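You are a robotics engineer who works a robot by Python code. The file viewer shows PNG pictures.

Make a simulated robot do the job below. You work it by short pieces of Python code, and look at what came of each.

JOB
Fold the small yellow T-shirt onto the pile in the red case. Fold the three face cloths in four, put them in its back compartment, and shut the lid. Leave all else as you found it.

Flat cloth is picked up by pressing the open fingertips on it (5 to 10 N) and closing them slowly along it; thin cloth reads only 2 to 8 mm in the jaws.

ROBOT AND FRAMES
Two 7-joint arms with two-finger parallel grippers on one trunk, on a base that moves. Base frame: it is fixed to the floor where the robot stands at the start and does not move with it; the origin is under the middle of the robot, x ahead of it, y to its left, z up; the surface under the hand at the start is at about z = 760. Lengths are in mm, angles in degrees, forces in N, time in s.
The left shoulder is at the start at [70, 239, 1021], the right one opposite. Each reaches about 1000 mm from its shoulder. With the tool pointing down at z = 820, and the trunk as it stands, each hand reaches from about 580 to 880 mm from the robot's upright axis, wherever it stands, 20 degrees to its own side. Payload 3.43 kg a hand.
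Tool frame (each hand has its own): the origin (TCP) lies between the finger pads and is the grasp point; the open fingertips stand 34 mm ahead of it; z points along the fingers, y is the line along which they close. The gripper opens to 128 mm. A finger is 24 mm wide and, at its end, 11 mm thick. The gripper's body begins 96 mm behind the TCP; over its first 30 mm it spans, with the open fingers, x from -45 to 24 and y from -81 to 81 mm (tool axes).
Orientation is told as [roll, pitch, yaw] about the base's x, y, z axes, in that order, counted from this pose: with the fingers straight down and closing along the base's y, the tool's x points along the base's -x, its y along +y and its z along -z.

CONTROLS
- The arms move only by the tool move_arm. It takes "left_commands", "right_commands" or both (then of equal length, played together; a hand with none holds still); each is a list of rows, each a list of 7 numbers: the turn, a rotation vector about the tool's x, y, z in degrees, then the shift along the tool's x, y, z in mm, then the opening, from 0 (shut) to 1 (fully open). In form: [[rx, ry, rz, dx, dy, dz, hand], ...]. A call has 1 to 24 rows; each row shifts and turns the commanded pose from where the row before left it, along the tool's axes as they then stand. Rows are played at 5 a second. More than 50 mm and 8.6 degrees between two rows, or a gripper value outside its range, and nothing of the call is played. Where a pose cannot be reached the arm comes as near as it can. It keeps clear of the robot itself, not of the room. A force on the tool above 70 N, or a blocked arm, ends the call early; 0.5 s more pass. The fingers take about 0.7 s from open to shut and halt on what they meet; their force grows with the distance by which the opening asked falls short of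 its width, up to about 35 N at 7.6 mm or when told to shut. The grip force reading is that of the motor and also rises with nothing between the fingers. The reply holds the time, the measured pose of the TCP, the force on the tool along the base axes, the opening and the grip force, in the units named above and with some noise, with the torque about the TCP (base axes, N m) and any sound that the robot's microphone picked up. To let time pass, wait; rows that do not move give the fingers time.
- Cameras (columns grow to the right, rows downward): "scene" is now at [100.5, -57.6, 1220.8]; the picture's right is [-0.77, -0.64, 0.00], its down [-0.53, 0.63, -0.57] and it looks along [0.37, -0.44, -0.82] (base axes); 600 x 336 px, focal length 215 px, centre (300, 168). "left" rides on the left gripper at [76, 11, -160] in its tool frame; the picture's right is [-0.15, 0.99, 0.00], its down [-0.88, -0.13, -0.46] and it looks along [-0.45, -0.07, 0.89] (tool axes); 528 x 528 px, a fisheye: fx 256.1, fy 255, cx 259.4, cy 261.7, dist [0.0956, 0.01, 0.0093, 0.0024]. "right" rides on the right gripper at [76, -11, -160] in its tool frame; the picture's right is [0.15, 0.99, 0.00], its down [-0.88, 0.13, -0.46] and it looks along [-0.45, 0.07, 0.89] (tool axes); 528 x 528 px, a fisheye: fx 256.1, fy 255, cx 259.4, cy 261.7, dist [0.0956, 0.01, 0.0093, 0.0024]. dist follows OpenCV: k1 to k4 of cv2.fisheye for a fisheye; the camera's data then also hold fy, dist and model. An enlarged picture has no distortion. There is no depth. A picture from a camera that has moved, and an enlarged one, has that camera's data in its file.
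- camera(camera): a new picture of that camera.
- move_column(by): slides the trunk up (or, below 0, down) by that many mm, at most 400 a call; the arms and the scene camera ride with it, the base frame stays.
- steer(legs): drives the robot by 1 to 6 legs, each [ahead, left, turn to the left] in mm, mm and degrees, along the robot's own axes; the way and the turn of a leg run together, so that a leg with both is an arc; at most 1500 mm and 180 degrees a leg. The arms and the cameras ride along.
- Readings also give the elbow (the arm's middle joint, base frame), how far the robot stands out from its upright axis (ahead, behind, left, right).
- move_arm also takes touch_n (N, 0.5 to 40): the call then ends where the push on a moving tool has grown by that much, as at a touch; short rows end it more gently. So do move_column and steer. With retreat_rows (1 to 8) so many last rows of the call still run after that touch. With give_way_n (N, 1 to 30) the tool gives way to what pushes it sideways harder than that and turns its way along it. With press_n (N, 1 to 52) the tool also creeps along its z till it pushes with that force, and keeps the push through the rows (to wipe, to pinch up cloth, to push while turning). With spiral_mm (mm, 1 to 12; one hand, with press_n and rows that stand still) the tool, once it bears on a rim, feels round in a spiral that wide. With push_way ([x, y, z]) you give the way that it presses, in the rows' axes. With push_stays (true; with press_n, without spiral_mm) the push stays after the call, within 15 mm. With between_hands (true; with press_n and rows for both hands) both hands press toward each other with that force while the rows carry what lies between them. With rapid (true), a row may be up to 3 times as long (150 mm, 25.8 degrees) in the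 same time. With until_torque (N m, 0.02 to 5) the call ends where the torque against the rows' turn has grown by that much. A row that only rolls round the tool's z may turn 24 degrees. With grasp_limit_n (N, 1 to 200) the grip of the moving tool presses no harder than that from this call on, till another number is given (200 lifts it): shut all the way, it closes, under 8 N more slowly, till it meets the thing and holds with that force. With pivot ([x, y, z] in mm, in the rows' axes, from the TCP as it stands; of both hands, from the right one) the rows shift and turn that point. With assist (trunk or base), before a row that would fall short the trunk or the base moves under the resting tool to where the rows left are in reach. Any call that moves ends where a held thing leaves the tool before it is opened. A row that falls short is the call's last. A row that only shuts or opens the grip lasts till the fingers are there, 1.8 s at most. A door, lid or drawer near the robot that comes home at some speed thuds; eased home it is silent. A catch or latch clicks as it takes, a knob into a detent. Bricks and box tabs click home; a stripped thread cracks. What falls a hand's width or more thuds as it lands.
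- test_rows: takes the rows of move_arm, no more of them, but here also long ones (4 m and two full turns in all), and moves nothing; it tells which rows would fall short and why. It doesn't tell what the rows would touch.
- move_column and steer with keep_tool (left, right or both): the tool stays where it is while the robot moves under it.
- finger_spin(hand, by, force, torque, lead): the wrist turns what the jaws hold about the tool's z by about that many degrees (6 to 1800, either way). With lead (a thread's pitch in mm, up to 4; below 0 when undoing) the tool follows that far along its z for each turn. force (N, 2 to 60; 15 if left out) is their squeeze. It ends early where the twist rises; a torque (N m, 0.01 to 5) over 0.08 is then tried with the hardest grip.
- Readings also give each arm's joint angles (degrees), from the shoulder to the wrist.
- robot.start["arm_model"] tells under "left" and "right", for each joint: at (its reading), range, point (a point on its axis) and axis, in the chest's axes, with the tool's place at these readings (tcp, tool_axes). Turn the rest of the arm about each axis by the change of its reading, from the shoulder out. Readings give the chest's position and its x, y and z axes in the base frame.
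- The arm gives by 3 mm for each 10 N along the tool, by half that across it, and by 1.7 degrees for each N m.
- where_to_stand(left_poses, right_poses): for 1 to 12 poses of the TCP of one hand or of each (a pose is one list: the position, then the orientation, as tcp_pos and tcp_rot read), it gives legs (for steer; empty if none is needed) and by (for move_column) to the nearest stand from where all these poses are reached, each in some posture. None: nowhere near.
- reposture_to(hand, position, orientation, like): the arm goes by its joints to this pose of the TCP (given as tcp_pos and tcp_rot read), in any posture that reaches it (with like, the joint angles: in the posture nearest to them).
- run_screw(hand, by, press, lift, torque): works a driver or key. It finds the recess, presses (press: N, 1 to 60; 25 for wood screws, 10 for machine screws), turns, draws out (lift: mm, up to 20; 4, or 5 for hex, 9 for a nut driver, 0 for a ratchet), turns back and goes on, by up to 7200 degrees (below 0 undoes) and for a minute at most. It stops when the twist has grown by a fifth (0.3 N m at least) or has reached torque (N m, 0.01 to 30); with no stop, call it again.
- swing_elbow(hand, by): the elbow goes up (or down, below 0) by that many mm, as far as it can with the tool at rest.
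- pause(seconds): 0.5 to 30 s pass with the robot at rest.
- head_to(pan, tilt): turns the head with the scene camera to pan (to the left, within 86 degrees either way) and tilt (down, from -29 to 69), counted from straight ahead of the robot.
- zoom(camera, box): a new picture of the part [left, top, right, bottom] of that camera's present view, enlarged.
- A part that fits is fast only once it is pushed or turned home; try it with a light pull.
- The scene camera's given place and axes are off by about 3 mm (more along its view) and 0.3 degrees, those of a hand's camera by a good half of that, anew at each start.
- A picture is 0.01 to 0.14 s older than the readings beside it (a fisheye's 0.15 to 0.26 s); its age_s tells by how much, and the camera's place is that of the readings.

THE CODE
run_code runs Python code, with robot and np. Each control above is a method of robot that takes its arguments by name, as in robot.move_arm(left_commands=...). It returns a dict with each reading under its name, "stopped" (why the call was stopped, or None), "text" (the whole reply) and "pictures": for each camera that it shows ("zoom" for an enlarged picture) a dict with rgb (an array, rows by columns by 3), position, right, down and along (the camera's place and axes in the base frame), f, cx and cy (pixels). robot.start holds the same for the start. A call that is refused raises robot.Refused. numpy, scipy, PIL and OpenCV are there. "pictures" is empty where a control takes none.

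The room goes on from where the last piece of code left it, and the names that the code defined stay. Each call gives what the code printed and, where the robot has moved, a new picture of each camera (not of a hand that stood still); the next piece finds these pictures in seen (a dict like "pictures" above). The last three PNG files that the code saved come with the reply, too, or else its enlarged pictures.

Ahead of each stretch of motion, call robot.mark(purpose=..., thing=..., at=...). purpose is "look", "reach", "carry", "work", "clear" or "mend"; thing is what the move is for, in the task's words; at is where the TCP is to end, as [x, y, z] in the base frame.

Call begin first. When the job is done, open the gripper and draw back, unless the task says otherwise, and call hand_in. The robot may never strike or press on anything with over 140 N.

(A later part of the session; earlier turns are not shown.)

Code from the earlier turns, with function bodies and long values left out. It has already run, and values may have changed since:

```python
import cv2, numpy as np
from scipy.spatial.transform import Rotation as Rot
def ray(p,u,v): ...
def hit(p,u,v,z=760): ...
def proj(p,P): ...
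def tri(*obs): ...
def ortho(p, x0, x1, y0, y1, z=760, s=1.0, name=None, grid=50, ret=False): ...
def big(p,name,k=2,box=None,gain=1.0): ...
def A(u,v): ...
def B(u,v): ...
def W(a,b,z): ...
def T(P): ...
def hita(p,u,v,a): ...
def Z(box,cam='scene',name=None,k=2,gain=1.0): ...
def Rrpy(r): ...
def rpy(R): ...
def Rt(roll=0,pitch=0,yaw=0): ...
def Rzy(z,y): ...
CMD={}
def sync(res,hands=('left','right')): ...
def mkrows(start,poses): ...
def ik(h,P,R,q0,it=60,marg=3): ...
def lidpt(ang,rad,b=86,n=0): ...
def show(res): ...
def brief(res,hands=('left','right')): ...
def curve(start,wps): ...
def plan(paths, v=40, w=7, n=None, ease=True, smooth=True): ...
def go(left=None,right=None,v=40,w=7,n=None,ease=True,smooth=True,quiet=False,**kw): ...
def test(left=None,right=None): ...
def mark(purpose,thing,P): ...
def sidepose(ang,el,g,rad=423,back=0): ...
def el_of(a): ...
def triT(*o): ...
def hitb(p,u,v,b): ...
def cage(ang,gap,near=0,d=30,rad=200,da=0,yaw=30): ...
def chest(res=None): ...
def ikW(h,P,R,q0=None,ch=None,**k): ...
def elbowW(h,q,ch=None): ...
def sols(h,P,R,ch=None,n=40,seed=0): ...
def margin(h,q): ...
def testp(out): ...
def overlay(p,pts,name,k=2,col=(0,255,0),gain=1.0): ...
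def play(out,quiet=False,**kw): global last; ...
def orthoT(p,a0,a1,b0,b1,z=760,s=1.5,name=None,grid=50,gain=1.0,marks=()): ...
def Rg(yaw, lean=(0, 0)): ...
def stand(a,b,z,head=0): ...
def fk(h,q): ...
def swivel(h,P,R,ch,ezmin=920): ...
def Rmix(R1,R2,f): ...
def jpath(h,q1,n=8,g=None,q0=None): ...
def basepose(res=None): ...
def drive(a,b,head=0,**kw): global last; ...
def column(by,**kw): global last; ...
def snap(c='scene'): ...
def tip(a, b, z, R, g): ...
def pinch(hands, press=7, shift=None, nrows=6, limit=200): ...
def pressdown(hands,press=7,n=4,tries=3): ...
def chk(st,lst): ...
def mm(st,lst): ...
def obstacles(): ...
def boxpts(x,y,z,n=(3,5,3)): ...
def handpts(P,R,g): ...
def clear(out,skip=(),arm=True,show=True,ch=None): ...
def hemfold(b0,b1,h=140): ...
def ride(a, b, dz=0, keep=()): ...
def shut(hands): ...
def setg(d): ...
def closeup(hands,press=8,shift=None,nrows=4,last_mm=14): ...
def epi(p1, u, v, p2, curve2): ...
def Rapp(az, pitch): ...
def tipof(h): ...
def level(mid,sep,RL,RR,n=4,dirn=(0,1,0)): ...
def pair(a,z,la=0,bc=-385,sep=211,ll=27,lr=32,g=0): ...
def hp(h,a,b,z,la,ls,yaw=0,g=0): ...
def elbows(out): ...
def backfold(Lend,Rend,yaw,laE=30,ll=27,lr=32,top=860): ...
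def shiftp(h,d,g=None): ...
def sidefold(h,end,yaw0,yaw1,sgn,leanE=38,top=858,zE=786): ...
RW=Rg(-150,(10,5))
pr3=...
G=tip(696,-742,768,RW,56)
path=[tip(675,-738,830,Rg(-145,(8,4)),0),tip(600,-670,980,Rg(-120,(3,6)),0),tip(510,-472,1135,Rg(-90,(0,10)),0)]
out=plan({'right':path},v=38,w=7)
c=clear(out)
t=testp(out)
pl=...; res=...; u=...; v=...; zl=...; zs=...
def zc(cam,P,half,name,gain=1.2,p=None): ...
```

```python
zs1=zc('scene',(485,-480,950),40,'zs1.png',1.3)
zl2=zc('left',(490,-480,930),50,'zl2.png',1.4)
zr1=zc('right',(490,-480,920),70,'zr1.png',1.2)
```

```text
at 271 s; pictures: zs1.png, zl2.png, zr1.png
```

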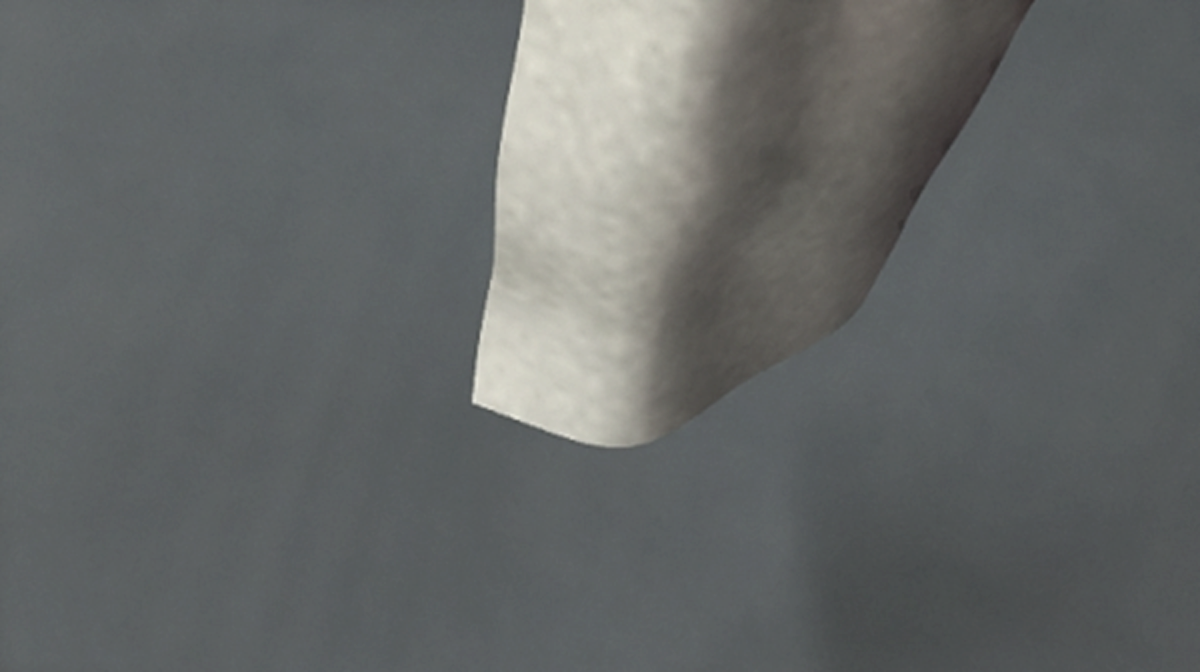

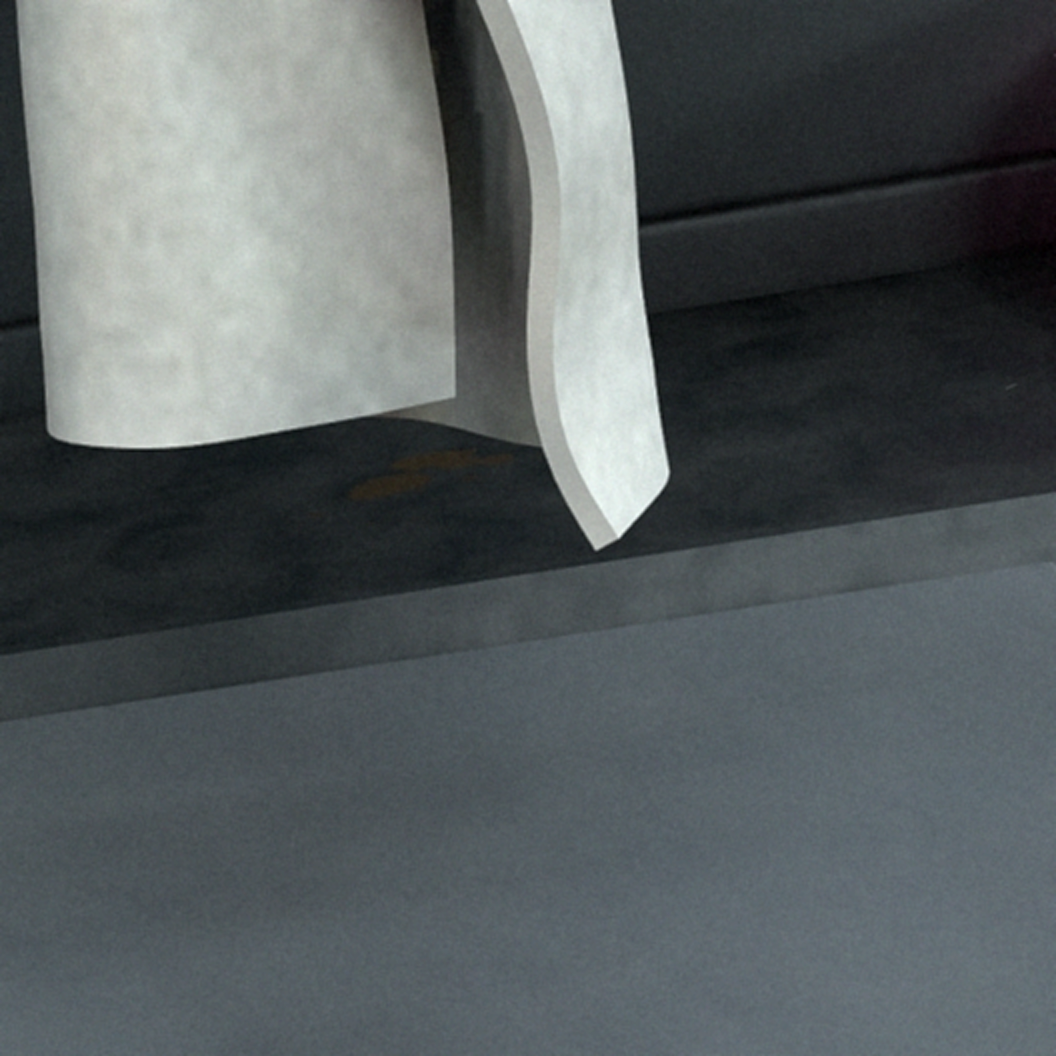

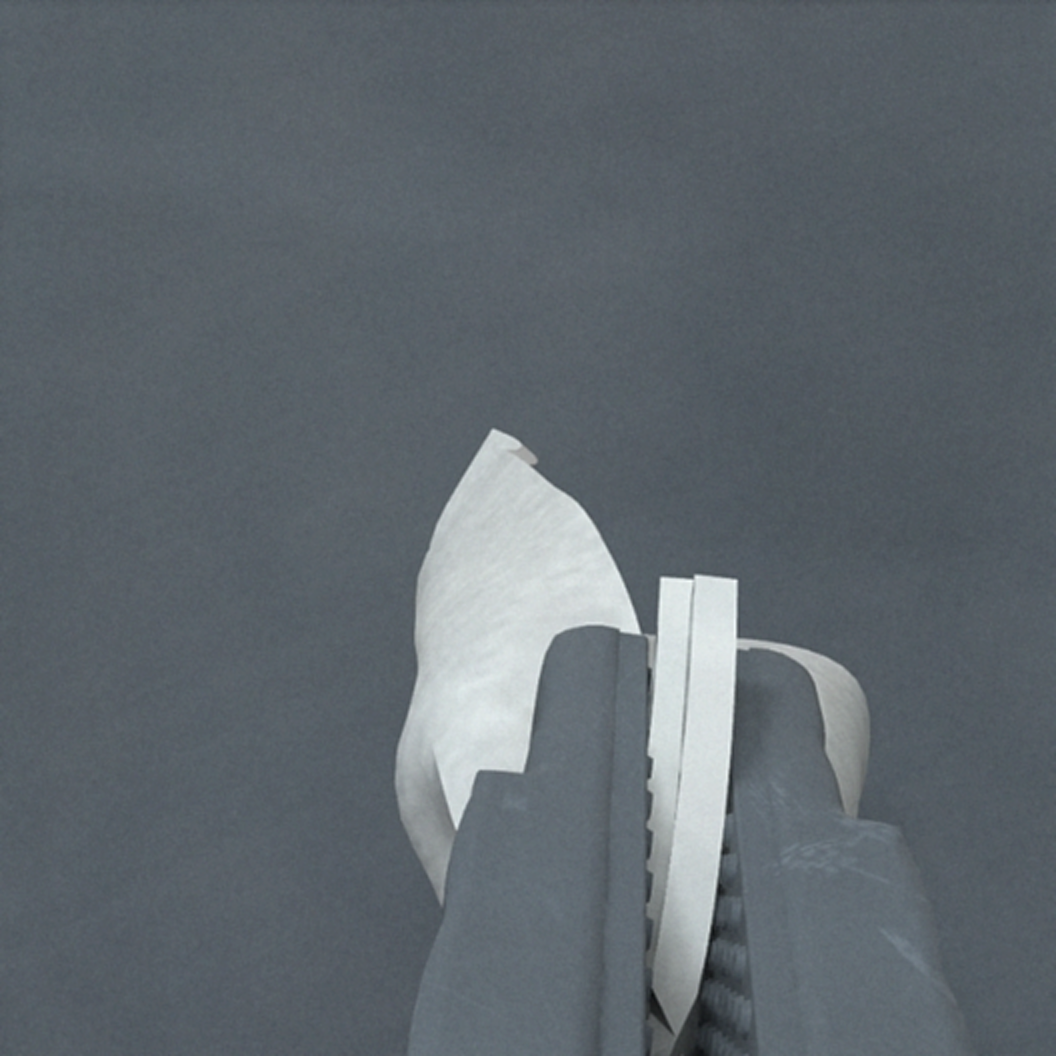

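```python
print('D',triT((zl2,619,539),(zs1,473,403)),triT((zl2,619,539),(zr1,494,431)),triT((zl2,619,539),(zs1,473,403),(zr1,494,431)))
side=[(473,403),(483,330),(494,260),(497,180),(510,90),(524,0)]
for u,v in ((590,490),(562,420),(553,340),(558,250),(556,150),(520,20)): print('side',epi(zl2,u,v,zs1,side))
bot=[(473,403),(530,424),(580,441),(620,447),(655,440),(700,415),(750,378),(850,320)]
for u,v in ((645,508),(668,478)): print('bot',epi(zl2,u,v,zs1,bot))
for u,v in ((460,488),(432,540),(416,600)): print('bot-r',epi(zr1,u,v,zs1,bot))
for b in (-460,-475,-490,-505,-520): print(b,hitb(zl2,455,397,b),hitb(zl2,50,435,b))
print(T(zl2['position']))
```

```text
D (array([ 477. , -453.7,  943.3]), [1.0, 1.0]) (array([ 476.5, -451.8,  943.2]), [0.1, 0.1]) (array([ 476.8, -452.8,  943.6]), [0.8, 1.5, 1.0])
side (array([ 480. , -454.4,  950. ]), 0.1)
side (array([ 483. , -454.9,  960. ]), 0.0)
side (array([ 483.3, -455.1,  970.7]), 0.0)
side (array([ 481.3, -454.9,  981.9]), 0.1)
side (array([ 480.4, -454.2,  993.9]), 0.1)
side (array([ 483.6, -453.9, 1009.3]), 0.0)
bot (array([ 471. , -474.6,  939.3]), 0.7)
bot (array([ 467.5, -472. ,  944.4]), 1.0)
bot-r (array([ 470.9, -464.4,  946.1]), 0.0)
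bot-r (array([ 466.2, -476.3,  946. ]), 0.0)
bot-r (array([ 464.4, -489. ,  949.4]), 0.1)
-460 [ 498.  -460.   963.8] [ 557.7 -460.   967.5]
-475 [ 498.  -475.   959.2] [ 560.2 -475.   963. ]
-490 [ 498.  -490.   954.5] [ 562.6 -490.   958.6]
-505 [ 497.9 -505.   949.9] [ 565.1 -505.   954.1]
-520 [ 497.9 -520.   945.3] [ 567.5 -520.   949.6]
[ 499.   -98.8 1075.3]
at 271 s; pictures: none, as the robot has not moved
```

```python
RA,d=Rapp(-100,11);print(d)
Gp=np.array([472,-481,961.])
path=[tip(*(Gp-d*110+np.array([0,0,-6])),RA,36),tip(*(Gp-d*45),RA,30),tip(*Gp,RA,30)]
out=plan({'left':path},v=30,w=6)
c=clear(out);t=testp(out);print(len(out['left']),c,t)
if c>25 and 'every row' in t:
    mark('reach','white face cloth corner',path[-1][0])
    res=play(out,grasp_limit_n=200)
    zl2=zc('left',(475,-470,960),80,'zl2.png',1.3)
    zs1=zc('scene',(485,-470,960),45,'zs1.png',1.3)
```

```text
[-0.2 -1.  -0.2]
clearances {}
9 86 every row is in reach
t=272.9 stopped=None
 left T=[ 477.2 -448.6  967.5] rpyT=[-0.6 79.1 79.4] F=[-2.6  0.5  4.9] w=30.0 gf=0.0 q=[66, 35, -93, 99, -23, 32, -98] el=[359.0, 67.0, 1104.0]
  * left joints allow a turn about the tool's z of: [100.0, -330.0]
at 273 s; pictures: scene, left, zl2.png, zs1.png
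```

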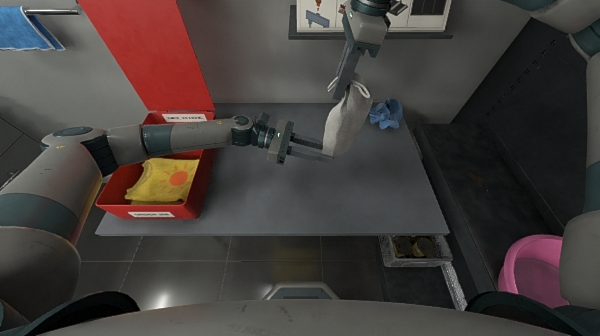

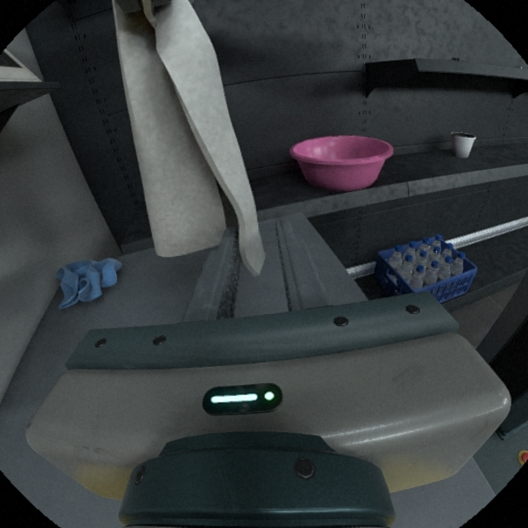

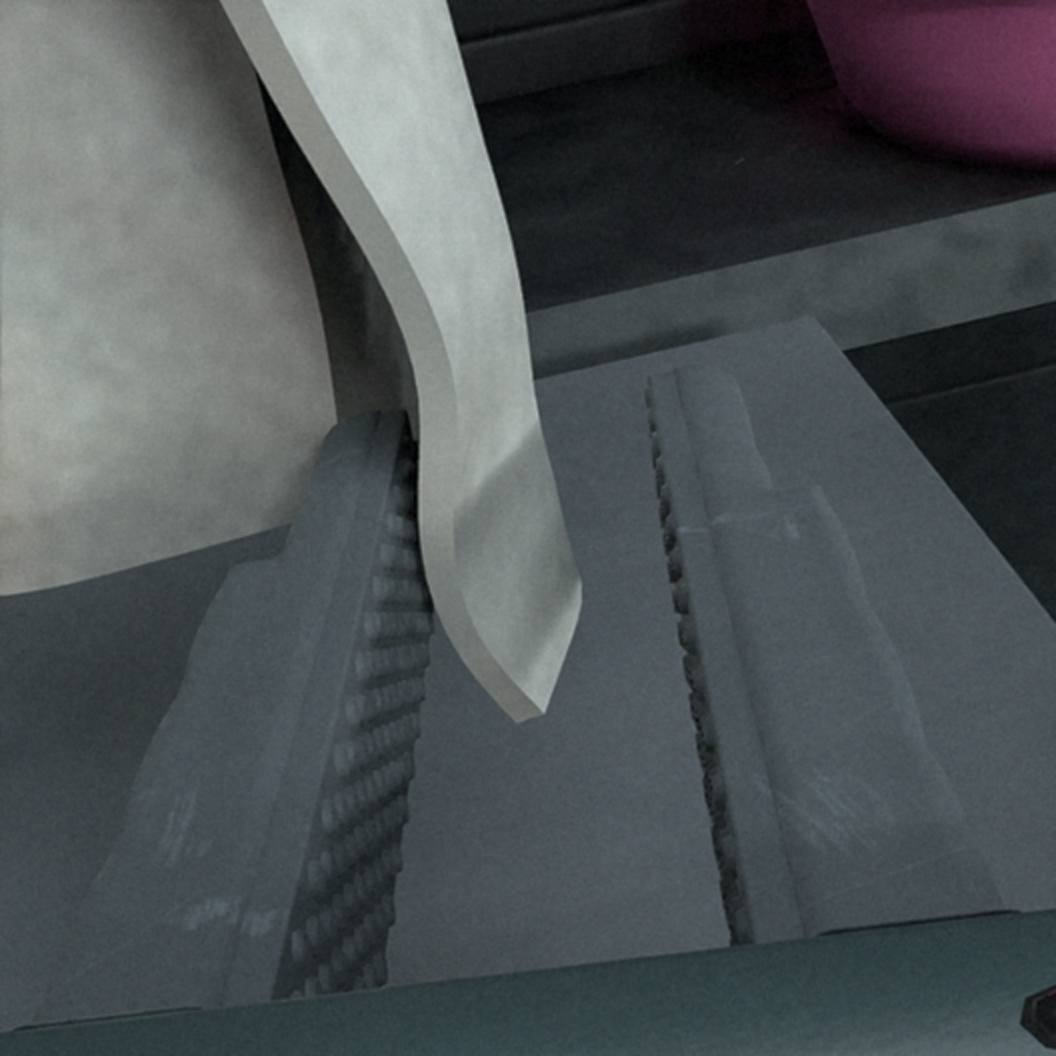

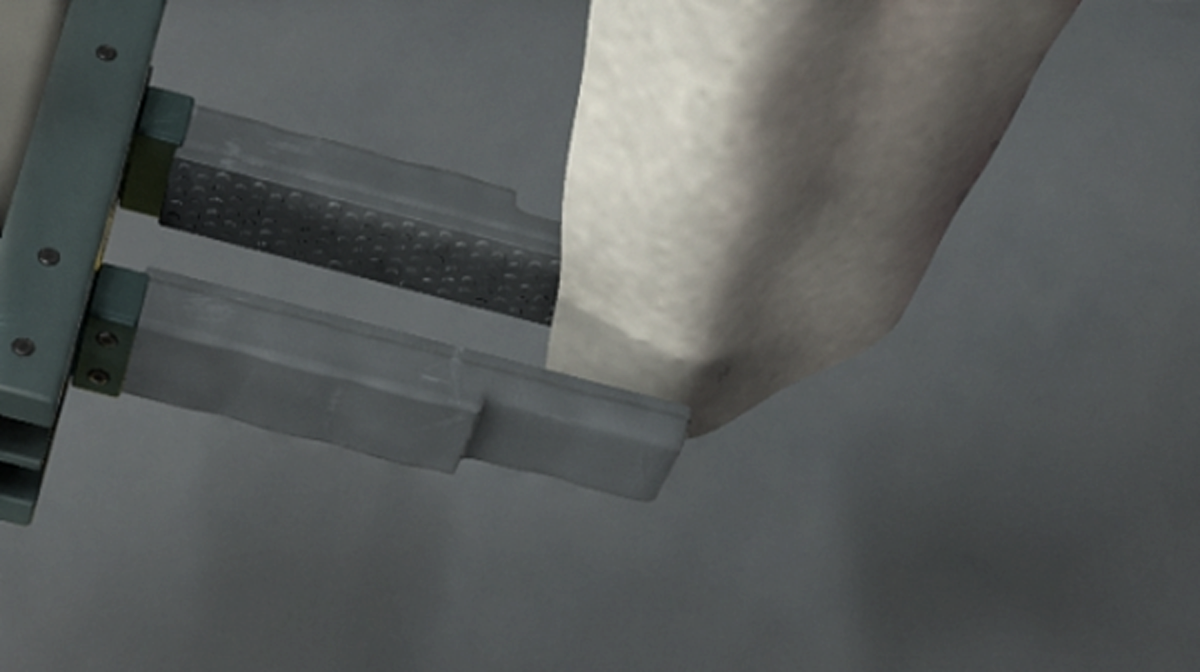

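```python
res=shut(['left'])
def swing(l1,r1,RL,RR,n=5,slack=12):
    l0,r0=tipof('left'),tipof('right');l1=np.array(l1,float);r1=np.array(r1,float)
    d0=l0-r0;d1=l1-r1;s0,s1=np.linalg.norm(d0),np.linalg.norm(d1);d0/=s0;d1/=s1
    om=np.arccos(d0@d1);L=[];R_=[]
    for f in np.linspace(0,1,n+1)[1:]:
        d=(np.sin((1-f)*om)*d0+np.sin(f*om)*d1)/np.sin(om);m=(l0+r0)/2*(1-f)+(l1+r1)/2*f;s=s0+(s1-s0)*f-slack*np.sin(np.pi*f)
        L.append(tip(*(m+d*s/2),Rmix(CMD['left'][1],RL,f),0));R_.append(tip(*(m-d*s/2),Rmix(CMD['right'][1],RR,f),0))
    return L,R_
L,R_=swing((500,-300,1125),(505,-420,1005),Rg(90,(0,-18)),Rg(-90,(0,55)))
for l,r in zip(L,R_): print(T(l[0]+l[1][:,2]*34),T(r[0]+r[1][:,2]*34))
out=plan({'left':L,'right':R_},v=36,w=7)
c=clear(out);t=testp(out);print(len(out['left']),c,t)
```

```text
{'left': (3.1, 34.8)}
[ 467.  -419.6  978.1] [ 519.6 -486.8 1124.7]
[ 468.  -368.2 1008.9] [ 523.2 -491.6 1100.7]
[ 474.3 -330.  1047.2] [ 521.5 -483.2 1069.2]
[ 485.4 -306.9 1088. ] [ 515.  -459.7 1035.2]
[ 500. -300. 1125.] [ 505. -420. 1005.]
clearances {}
10 138 every row is in reach
at 274 s; pictures: scene, left
```

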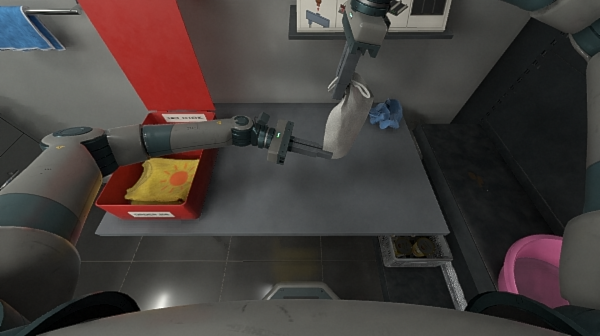

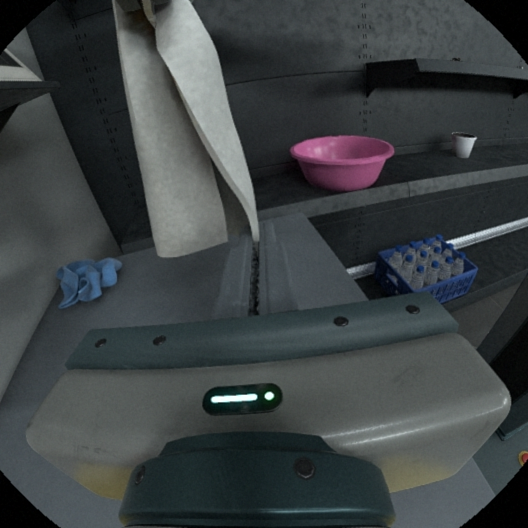

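```python
mark('carry','white face cloth',L[-1][0])
res=play(out)
if not res.get('bad'):
    path=[tip(505,-432,1008,Rg(-90,(0,56)),36),tip(505,-480,990,Rg(-90,(0,64)),40),tip(505,-490,950,Rg(-90,(0,74)),40)]
    mark('clear','white face cloth',path[-1][0])
    setg({'right':34})
    res=go(right=path,v=25)
    last=robot.pause(seconds=1.0);brief(last)
    zs=zc('scene',(500,-320,980),107,'zs.png',1.3)
    zr=zc('right',(500,-320,980),130,'zr.png',1.2)
```

```text
t=276.8 stopped=None
 left T=[ 498.  -292.1 1150.9] rpyT=[ 0.  17.2 89.8] F=[ -2.3 -11.7 -15.9] w=3.1 gf=35.1 q=[130, 31, -126, 111, -52, 53, -31] el=[324.0, 51.0, 1489.0]
 right T=[ 506.2 -445.5 1031.1] rpyT=[ -0.5  57.  -90.8] F=[ 2.4 13.  18.2] w=6.4 gf=13.3 q=[68, 47, -75, 112, -71, 46, -41] el=[312.0, -923.0, 1148.0]
  * left joints allow a turn about the tool's z of: [150.0, -220.0]
  * right joints allow a turn about the tool's z of: [300.0, -130.0]
t=279.4 stopped=None
 right T=[ 507.6 -442.2 1035.9] rpyT=[ -0.8  58.4 -91.2] F=[1.7 1.3 1.8] w=34.4 gf=0.1 q=[67, 47, -74, 111, -70, 45, -42] el=[312.0, -922.0, 1144.0]
  * left_mean force: [-1.26, -0.9, -0.87]
  * right_mean force: [2.03, 2.32, 3.24]
  * right hand out of reach, approached as far as the arm can: row 1 (row 1: the arm can't take that pose from this posture; short by 0.0 mm and 3.0 degrees)
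  * right joints allow a turn about the tool's z of: [300.0, -130.0]
t=281.3 stopped=None
 right T=[ 501.7 -528.7  948.1] rpyT=[  1.5  74.1 -88.7] F=[1.2 2.1 2.3] w=40.5 gf=0.1 q=[42, 52, -60, 99, -45, 50, -84] el=[224.0, -949.0, 1060.0]
  * right joints allow a turn about the tool's z of: [320.0, -100.0]
t=282.5 stopped=None
 left T=[ 499.1 -290.4 1157.5] rpyT=[-0.2 17.9 89.7] F=[-0.6  0.5  0.3] w=3.1 gf=35.0 q=[130, 32, -126, 111, -51, 54, -32] el=[322.0, 55.0, 1488.0]
 right T=[ 501.7 -528.5  948.2] rpyT=[  1.3  74.  -88.9] F=[1.3 1.8 2.5] w=40.5 gf=0.1 q=[43, 52, -60, 99, -45, 49, -83] el=[224.0, -950.0, 1060.0]
  * left_mean force: [-0.36, 0.23, 0.4]
  * right_mean force: [1.45, 1.85, 2.43]
at 284 s; pictures: scene, right, left, zs.png, zr.png
```

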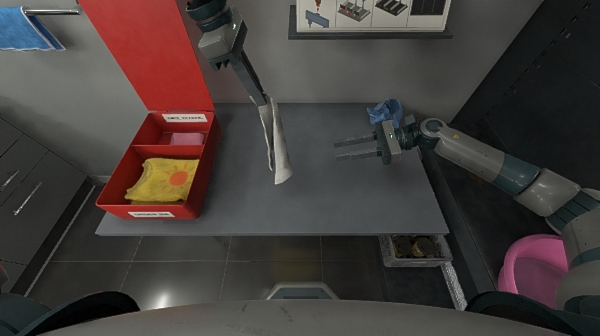

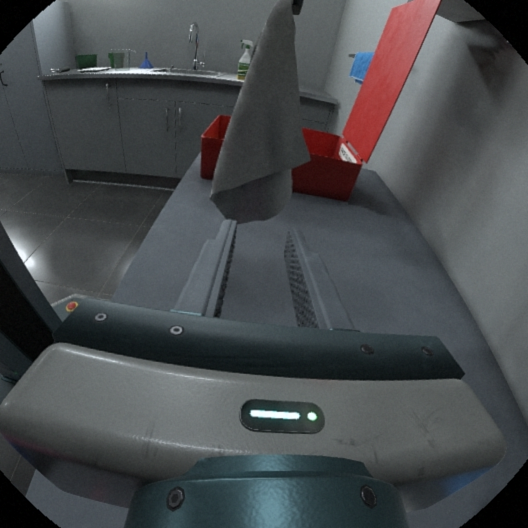

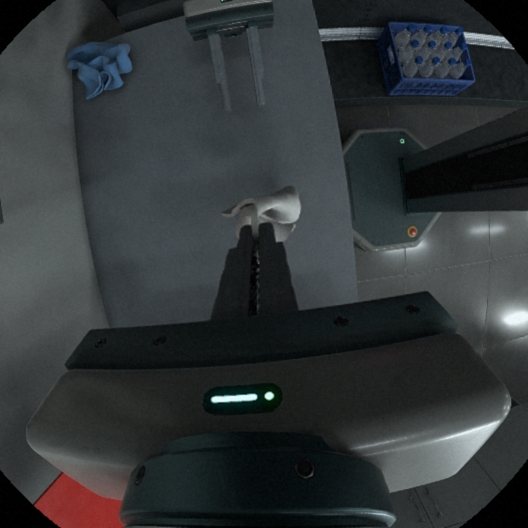

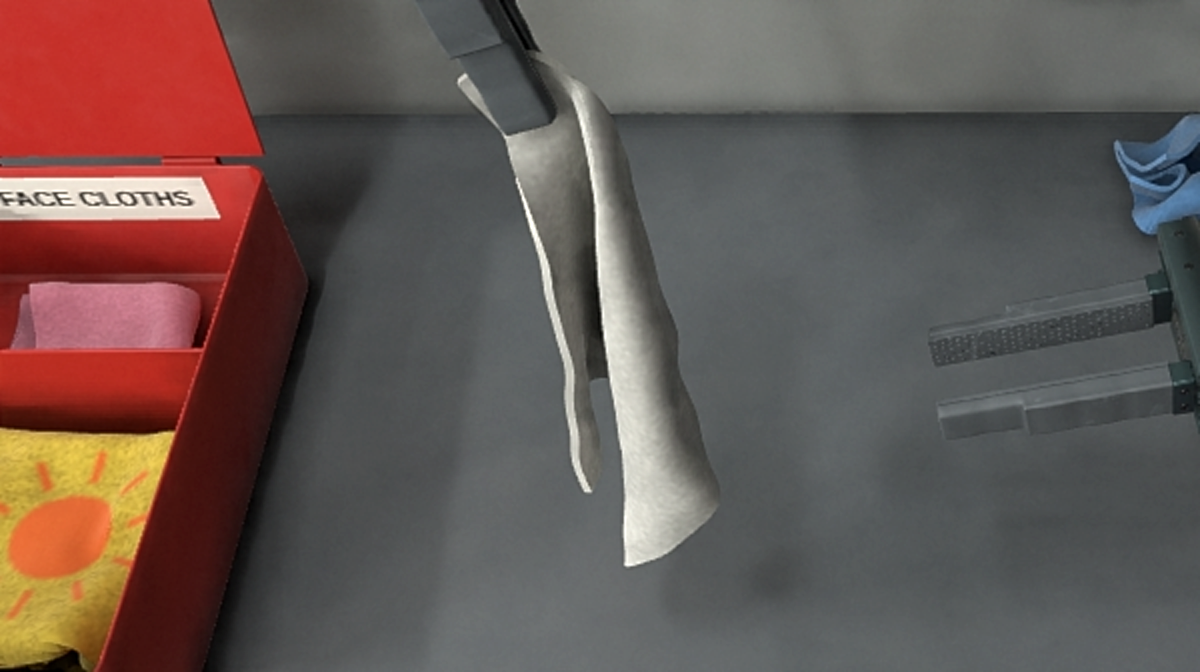

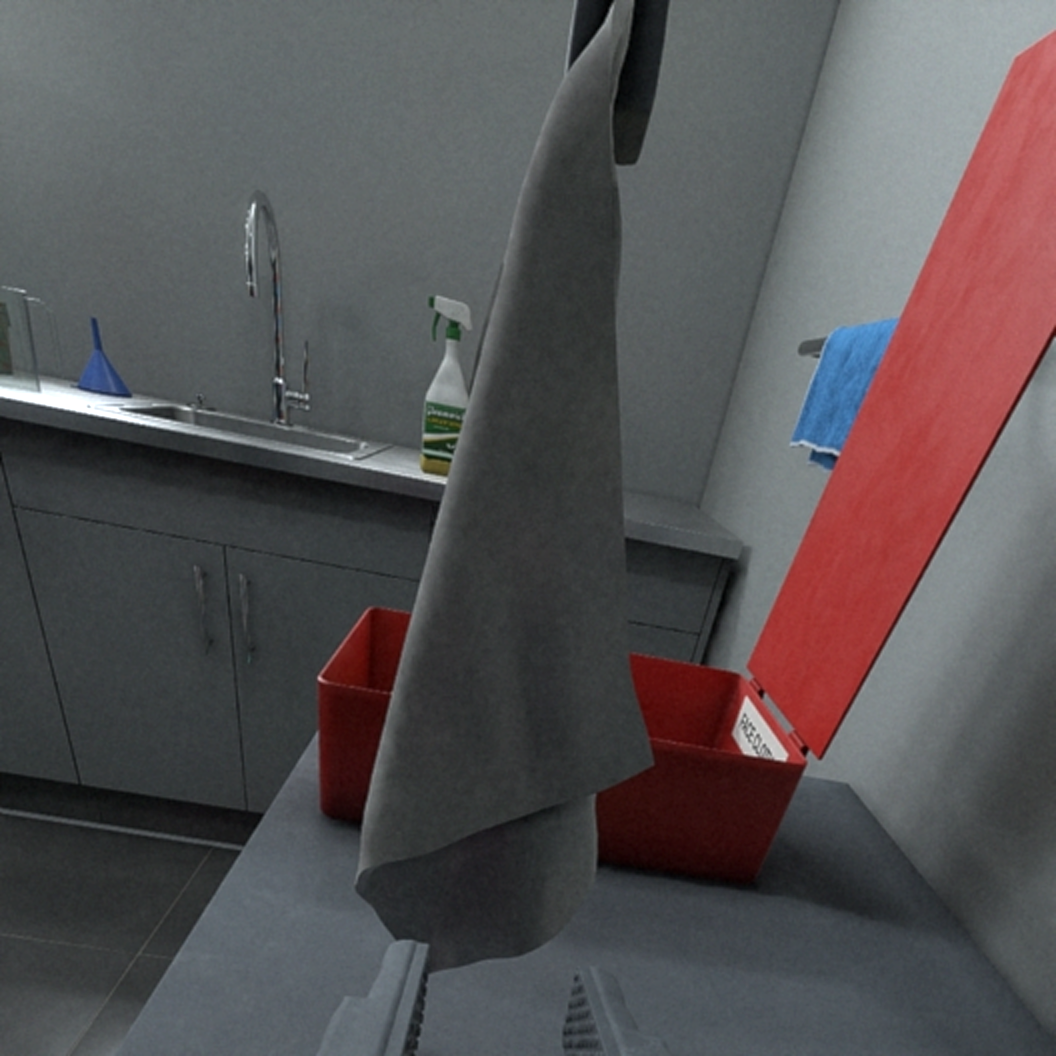

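```python
zl=zc('left',(510,-330,930),60,'zl.png',1.4)
zs=zc('scene',(510,-330,920),50,'zs.png',1.4)
zr=zc('right',(510,-330,920),80,'zr.png',1.8)
```

```text
at 289 s; pictures: zl.png, zs.png, zr.png
```

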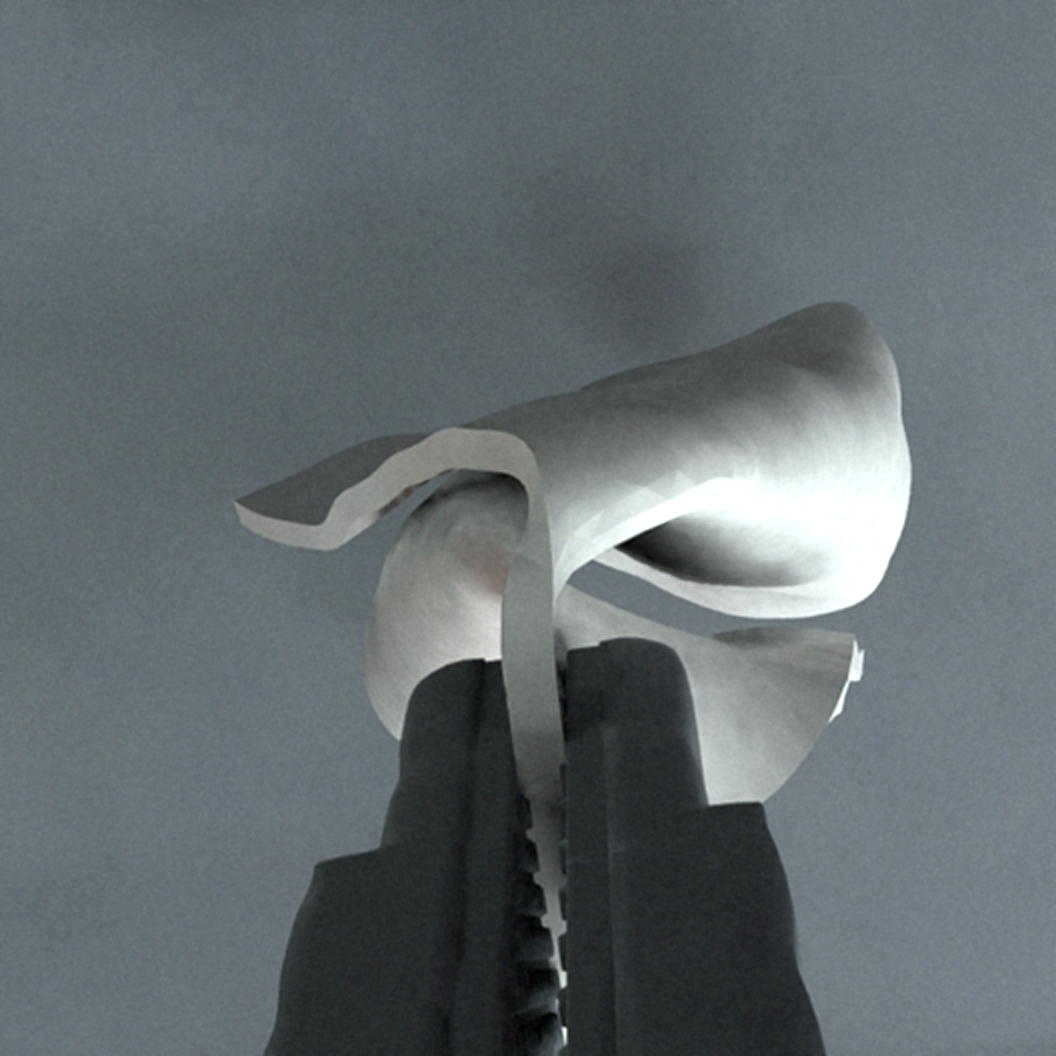

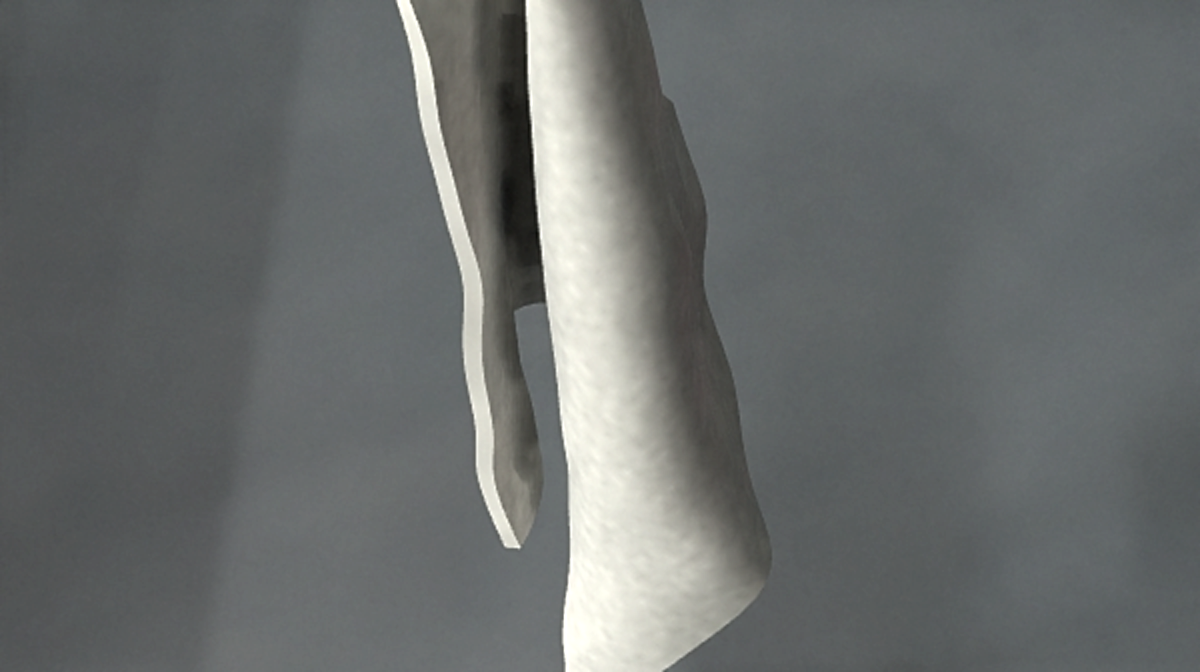

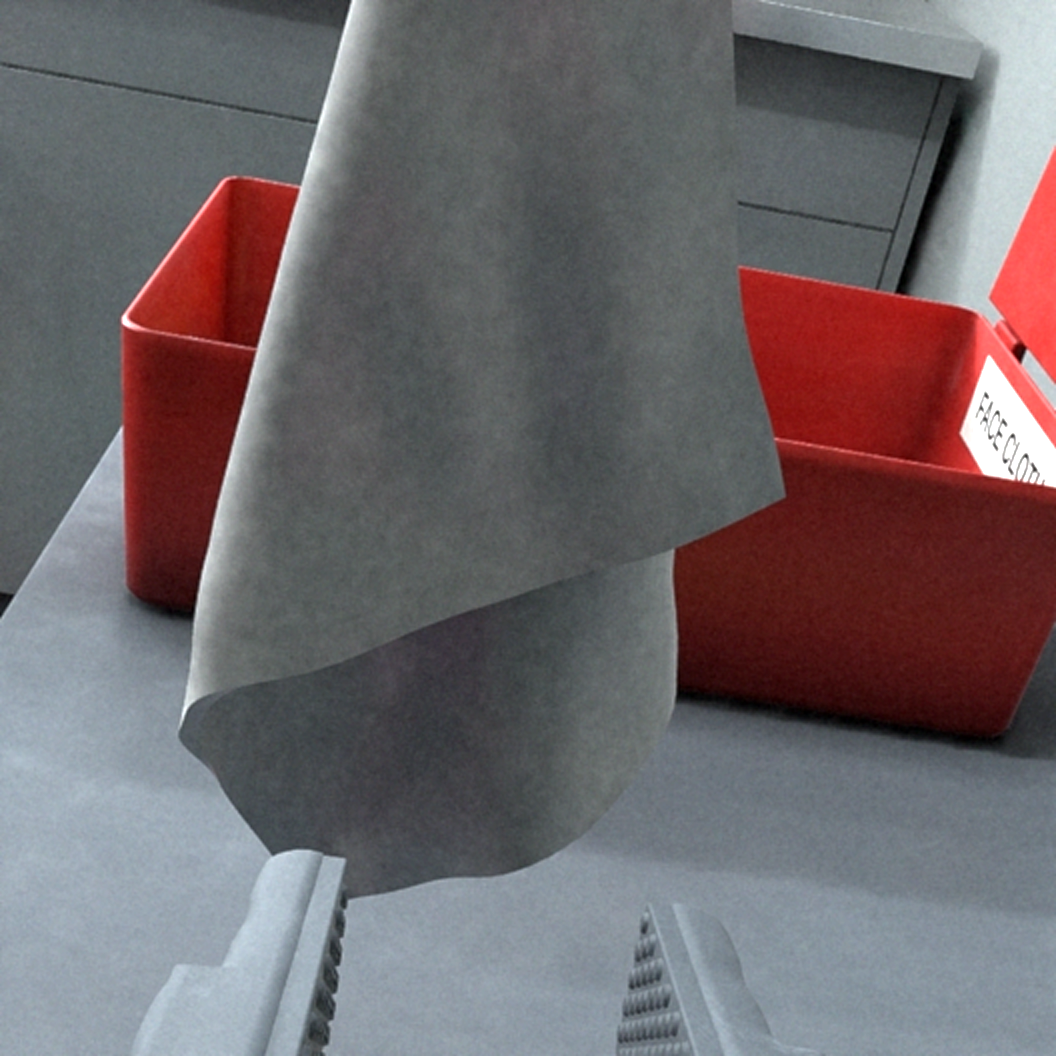

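```python
A,e=triT((zl,235,502),(zr,785,496));print(A,e)
bot=[(785,496),(730,522),(680,548),(600,570),(500,600),(400,640)]
for u,v in ((280,484),(330,459),(385,437)): print('bot',epi(zl,u,v,zr,bot))
side=[(785,496),(770,410),(750,340),(740,270),(736,150),(733,0)]
for u,v in ((270,517),(322,524),(335,497),(380,465)): print('side',epi(zl,u,v,zr,side))
print(tipof('left'))
def yawed(h,dy,to=None):
    t=tipof(h) if to is None else to
    return tip(*t,Rot.from_euler('z',dy,degrees=True).as_matrix()@CMD[h][1],0)
st=(*basepose()[:2],1258)
for y,ln in ((20,(0,-10)),(15,(8,-10)),(10,(10,-5)),(15,(0,-18))):
    chk(st,[('left',tip(480,-300,1125,Rg(y,ln),0))])
for az in (90,100,110):
    chk(st,[('right',tip(500,-345,950,Rapp(az,12)[0],30))])
```

```text
[ 559.9 -345.6  956. ] [0.2, 0.2]
bot (array([ 552.1, -347.8,  951.4]), 0.0)
bot (array([ 543.3, -351.2,  946.5]), 0.1)
bot (array([ 533.5, -354. ,  942.1]), 0.1)
side (array([ 550.6, -340.7,  974.9]), 0.0)
side (array([ 537.8, -336.4, 1003.3]), 0.0)
side (array([ 533.1, -339. , 1017.4]), 0.0)
side (array([ 525.4, -341.1, 1036.1]), 1.9)
[ 498.  -302.1 1118.4]
(np.float64(-49.41039963647532), np.float64(-387.6326900659486), 1258)  | m33 q7=-88 q4=110
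(np.float64(-49.41039963647532), np.float64(-387.6326900659486), 1258)  | m26 q7=-85 q4=117
(np.float64(-49.41039963647532), np.float64(-387.6326900659486), 1258)  | m25 q7=-87 q4=118
(np.float64(-49.41039963647532), np.float64(-387.6326900659486), 1258)  | m31 q7=-96 q4=112
(np.float64(-49.41039963647532), np.float64(-387.6326900659486), 1258)  | m43 q7=-83 q4=100
(np.float64(-49.41039963647532), np.float64(-387.6326900659486), 1258)  | m52 q7=-90 q4=91
(np.float64(-49.41039963647532), np.float64(-387.6326900659486), 1258)  | m55 q7=-101 q4=80
at 289 s; pictures: none, as the robot has not moved
```

```python
sync(last)
CMD['left'][2]=0.;CMD['right'][2]=40/128
RA,d=Rapp(103,12)
Lp=[yawed('left',-80,(492,-302,1118.4))]
Rp=[tip(*(np.array([460,-371,958])-d*70),RA,36)]
out=plan({'left':Lp,'right':Rp},v=30,w=6.5)
c=clear(out);t=testp(out);print(len(out['left']),c,t,elbows(out))
if c>25 and 'every row' in t:
    mark('reach','white face cloth corner',Rp[-1][0])
    res=play(out)
    last=robot.pause(seconds=1.0)
    zl=zc('left',(470,-360,940),60,'zl.png',1.4)
    zs=zc('scene',(470,-360,950),50,'zs.png',1.4)
    zr=zc('right',(470,-360,950),70,'zr.png',1.6)
```

```text
clearances {}
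14 101 every row is in reach {'left': array([ 395.6,   -2.4, 1416.2,  -50.6,   28.7,    0.1]), 'right': array([ 271.5, -906.3, 1049.1,  -42.7,   48.4,    0. ])}
t=293.5 stopped=None
 left T=[ 502.2 -300.2 1150.1] rpyT=[-0.4 18.1  9.6] F=[ 0.   0.4 -0.7] w=2.9 gf=34.9 q=[114, 25, -109, 94, -51, 86, -108] el=[393.0, 1.0, 1416.0]
 right T=[ 483.3 -470.   979.1] rpyT=[ -0.7  78.  -77.7] F=[1.1 1.6 1.6] w=37.4 gf=0.0 q=[48, 45, -62, 96, -42, 59, -84] el=[271.0, -909.0, 1053.0]
  * left joints allow a turn about the tool's z of: [70.0, -300.0]
  * right joints allow a turn about the tool's z of: [310.0, -100.0]
at 295 s; pictures: scene, right, left, zl.png, zs.png, zr.png
```

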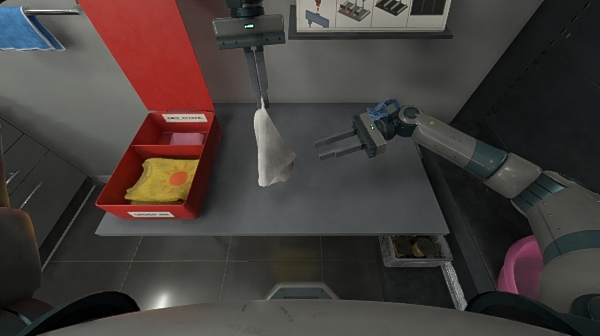

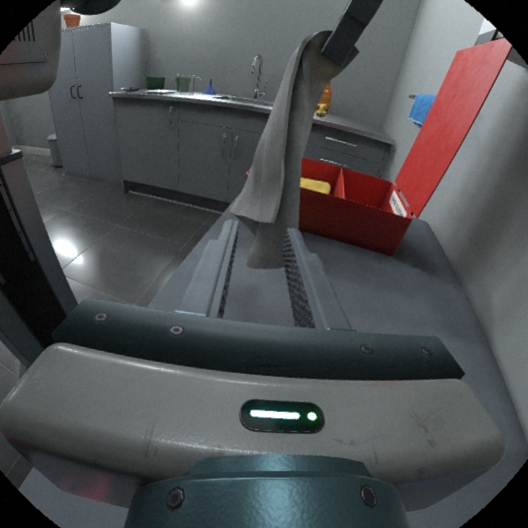

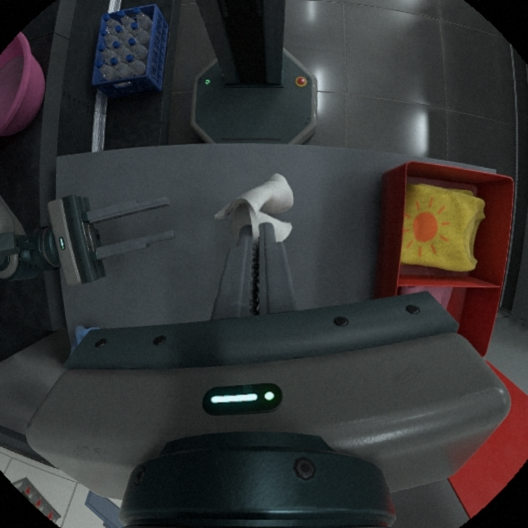

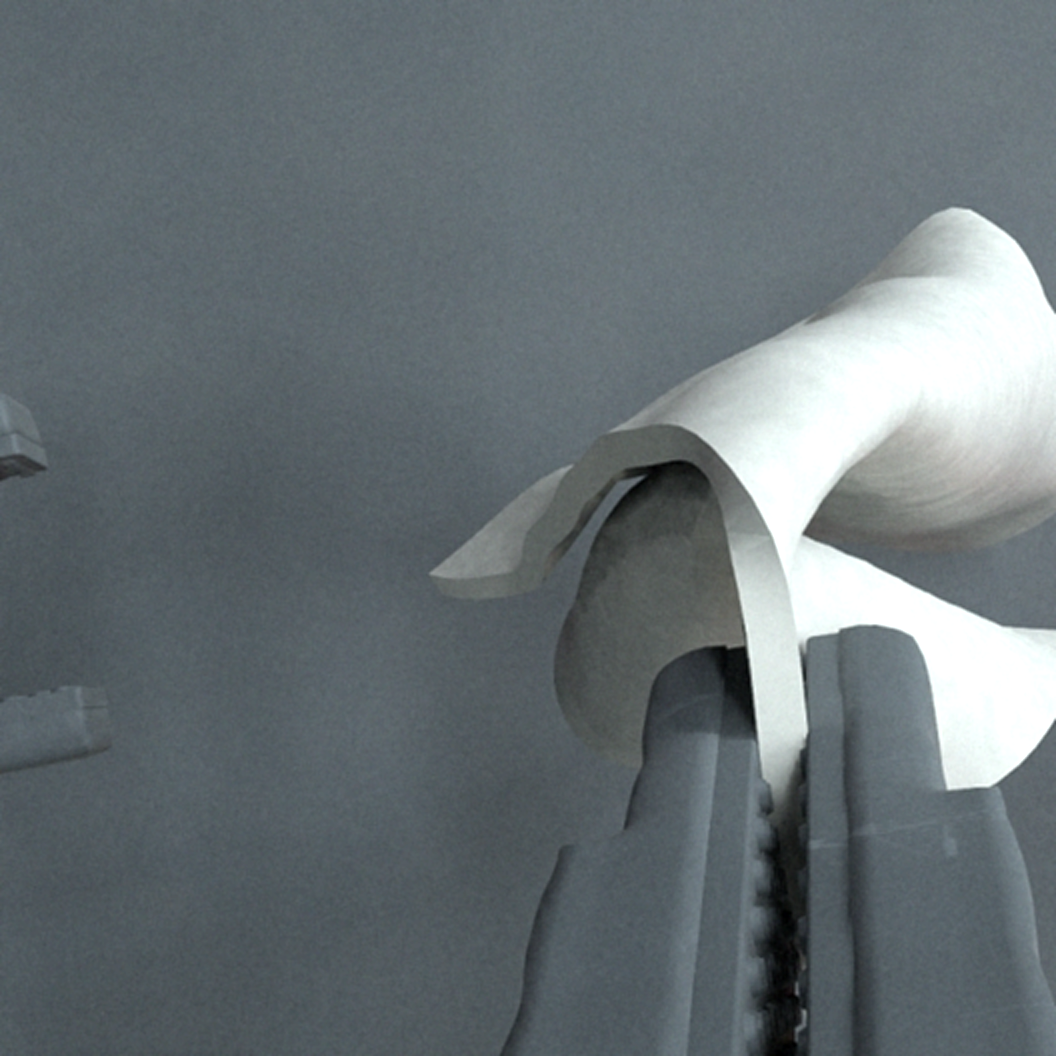

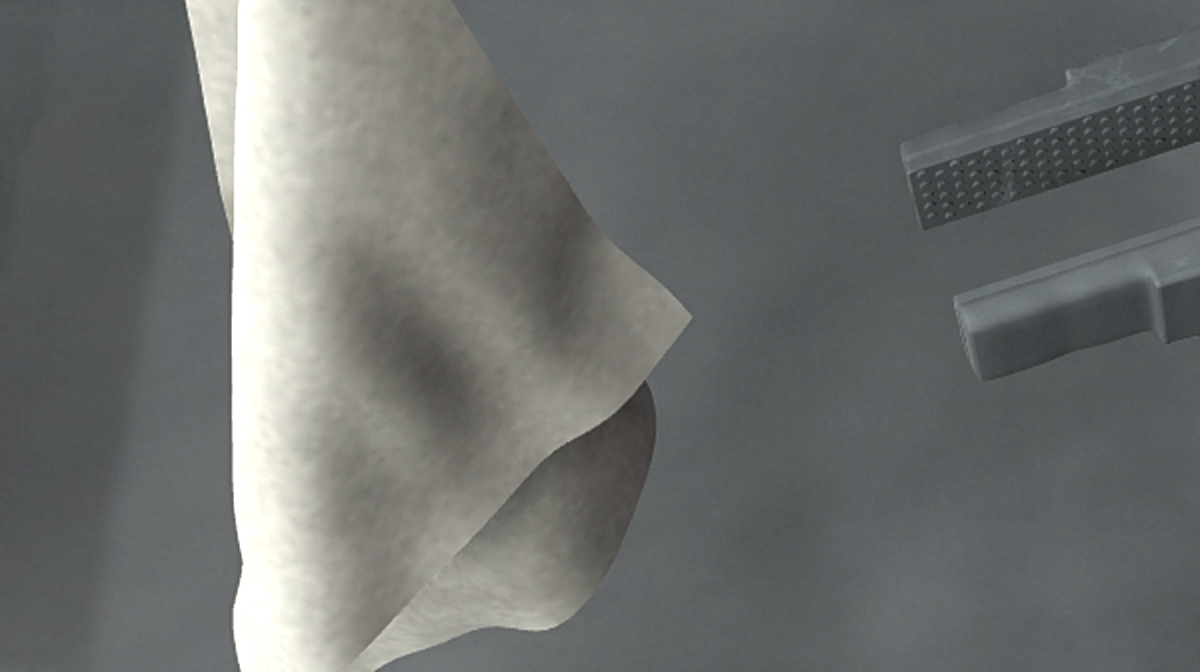

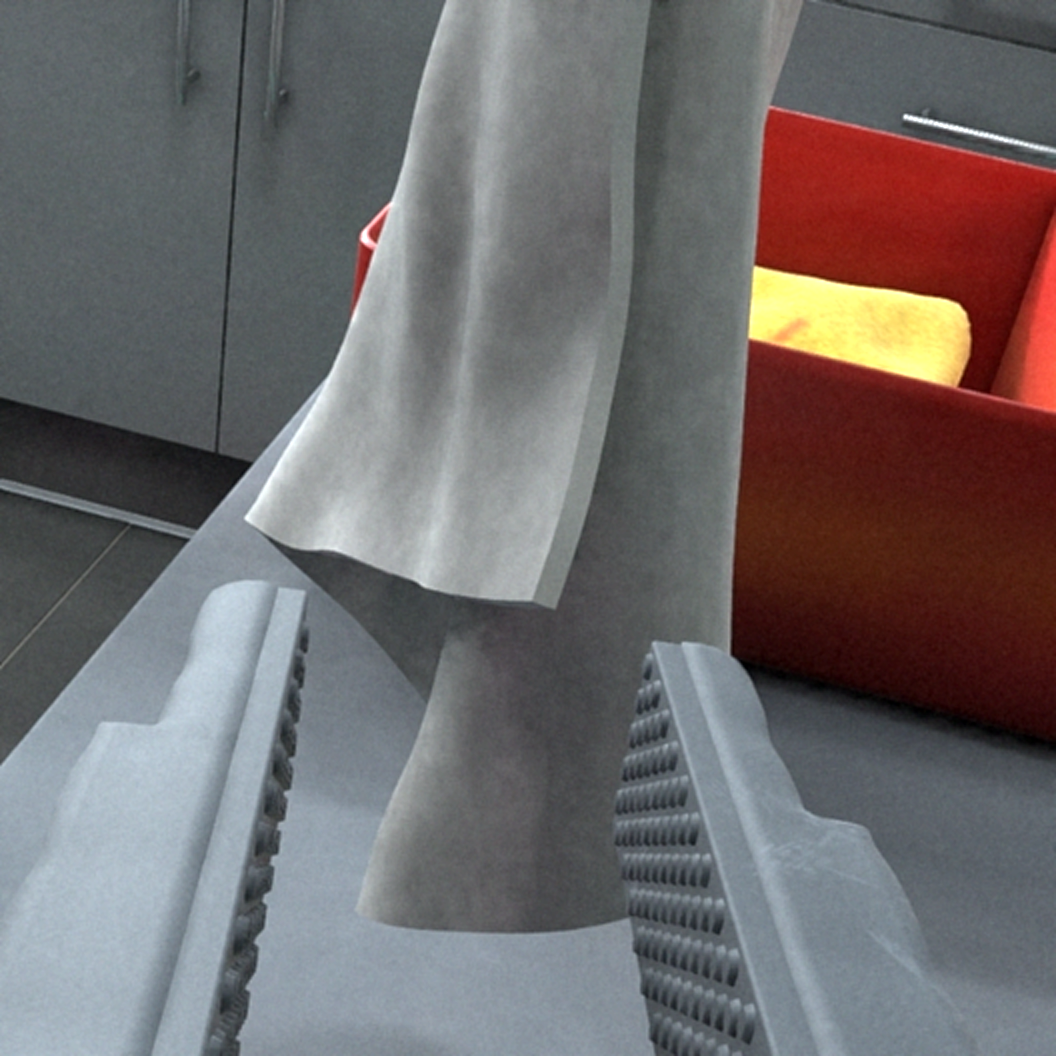

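```python
A,e=triT((zl,430,574),(zr,533,602),(zs,692,317));print(A,e,triT((zl,430,574),(zr,533,602)))
bot=[(533,602),(480,598),(430,587),(380,570),(330,551),(290,546),(247,518)]
for u,v in ((670,347),(645,380),(610,417),(545,458)): print('bot',epi(zs,u,v,zr,bot))
side=[(533,602),(555,530),(575,450),(600,340),(612,250),(615,100),(630,0)]
for u,v in ((660,282),(610,240),(560,165),(500,70)): print('side',epi(zs,u,v,zr,side))
print(triT((zl,556,660),(zr,735,640)))
```

```text
[ 474.6 -379.8  954.4] [1.0, 0.8, 0.8] (array([ 474.6, -379.1,  954.2]), [0.7, 0.7])
bot (array([ 468.2, -375.1,  950.6]), 0.1)
bot (array([ 460.9, -369. ,  946.6]), 0.0)
bot (array([ 453.3, -360.3,  941.7]), 0.0)
bot (array([ 447.7, -343.9,  932.2]), 0.0)
side (array([ 475.9, -372.9,  966.5]), 0.0)
side (array([ 475.3, -361.5,  982.9]), 0.1)
side (array([ 470. , -351.5, 1016. ]), 0.0)
side (array([ 473.1, -341. , 1033.2]), 7.4)
(array([ 496.9, -358.3,  944.5]), [8.4, 8.4])
at 295 s; pictures: none, as the robot has not moved
```

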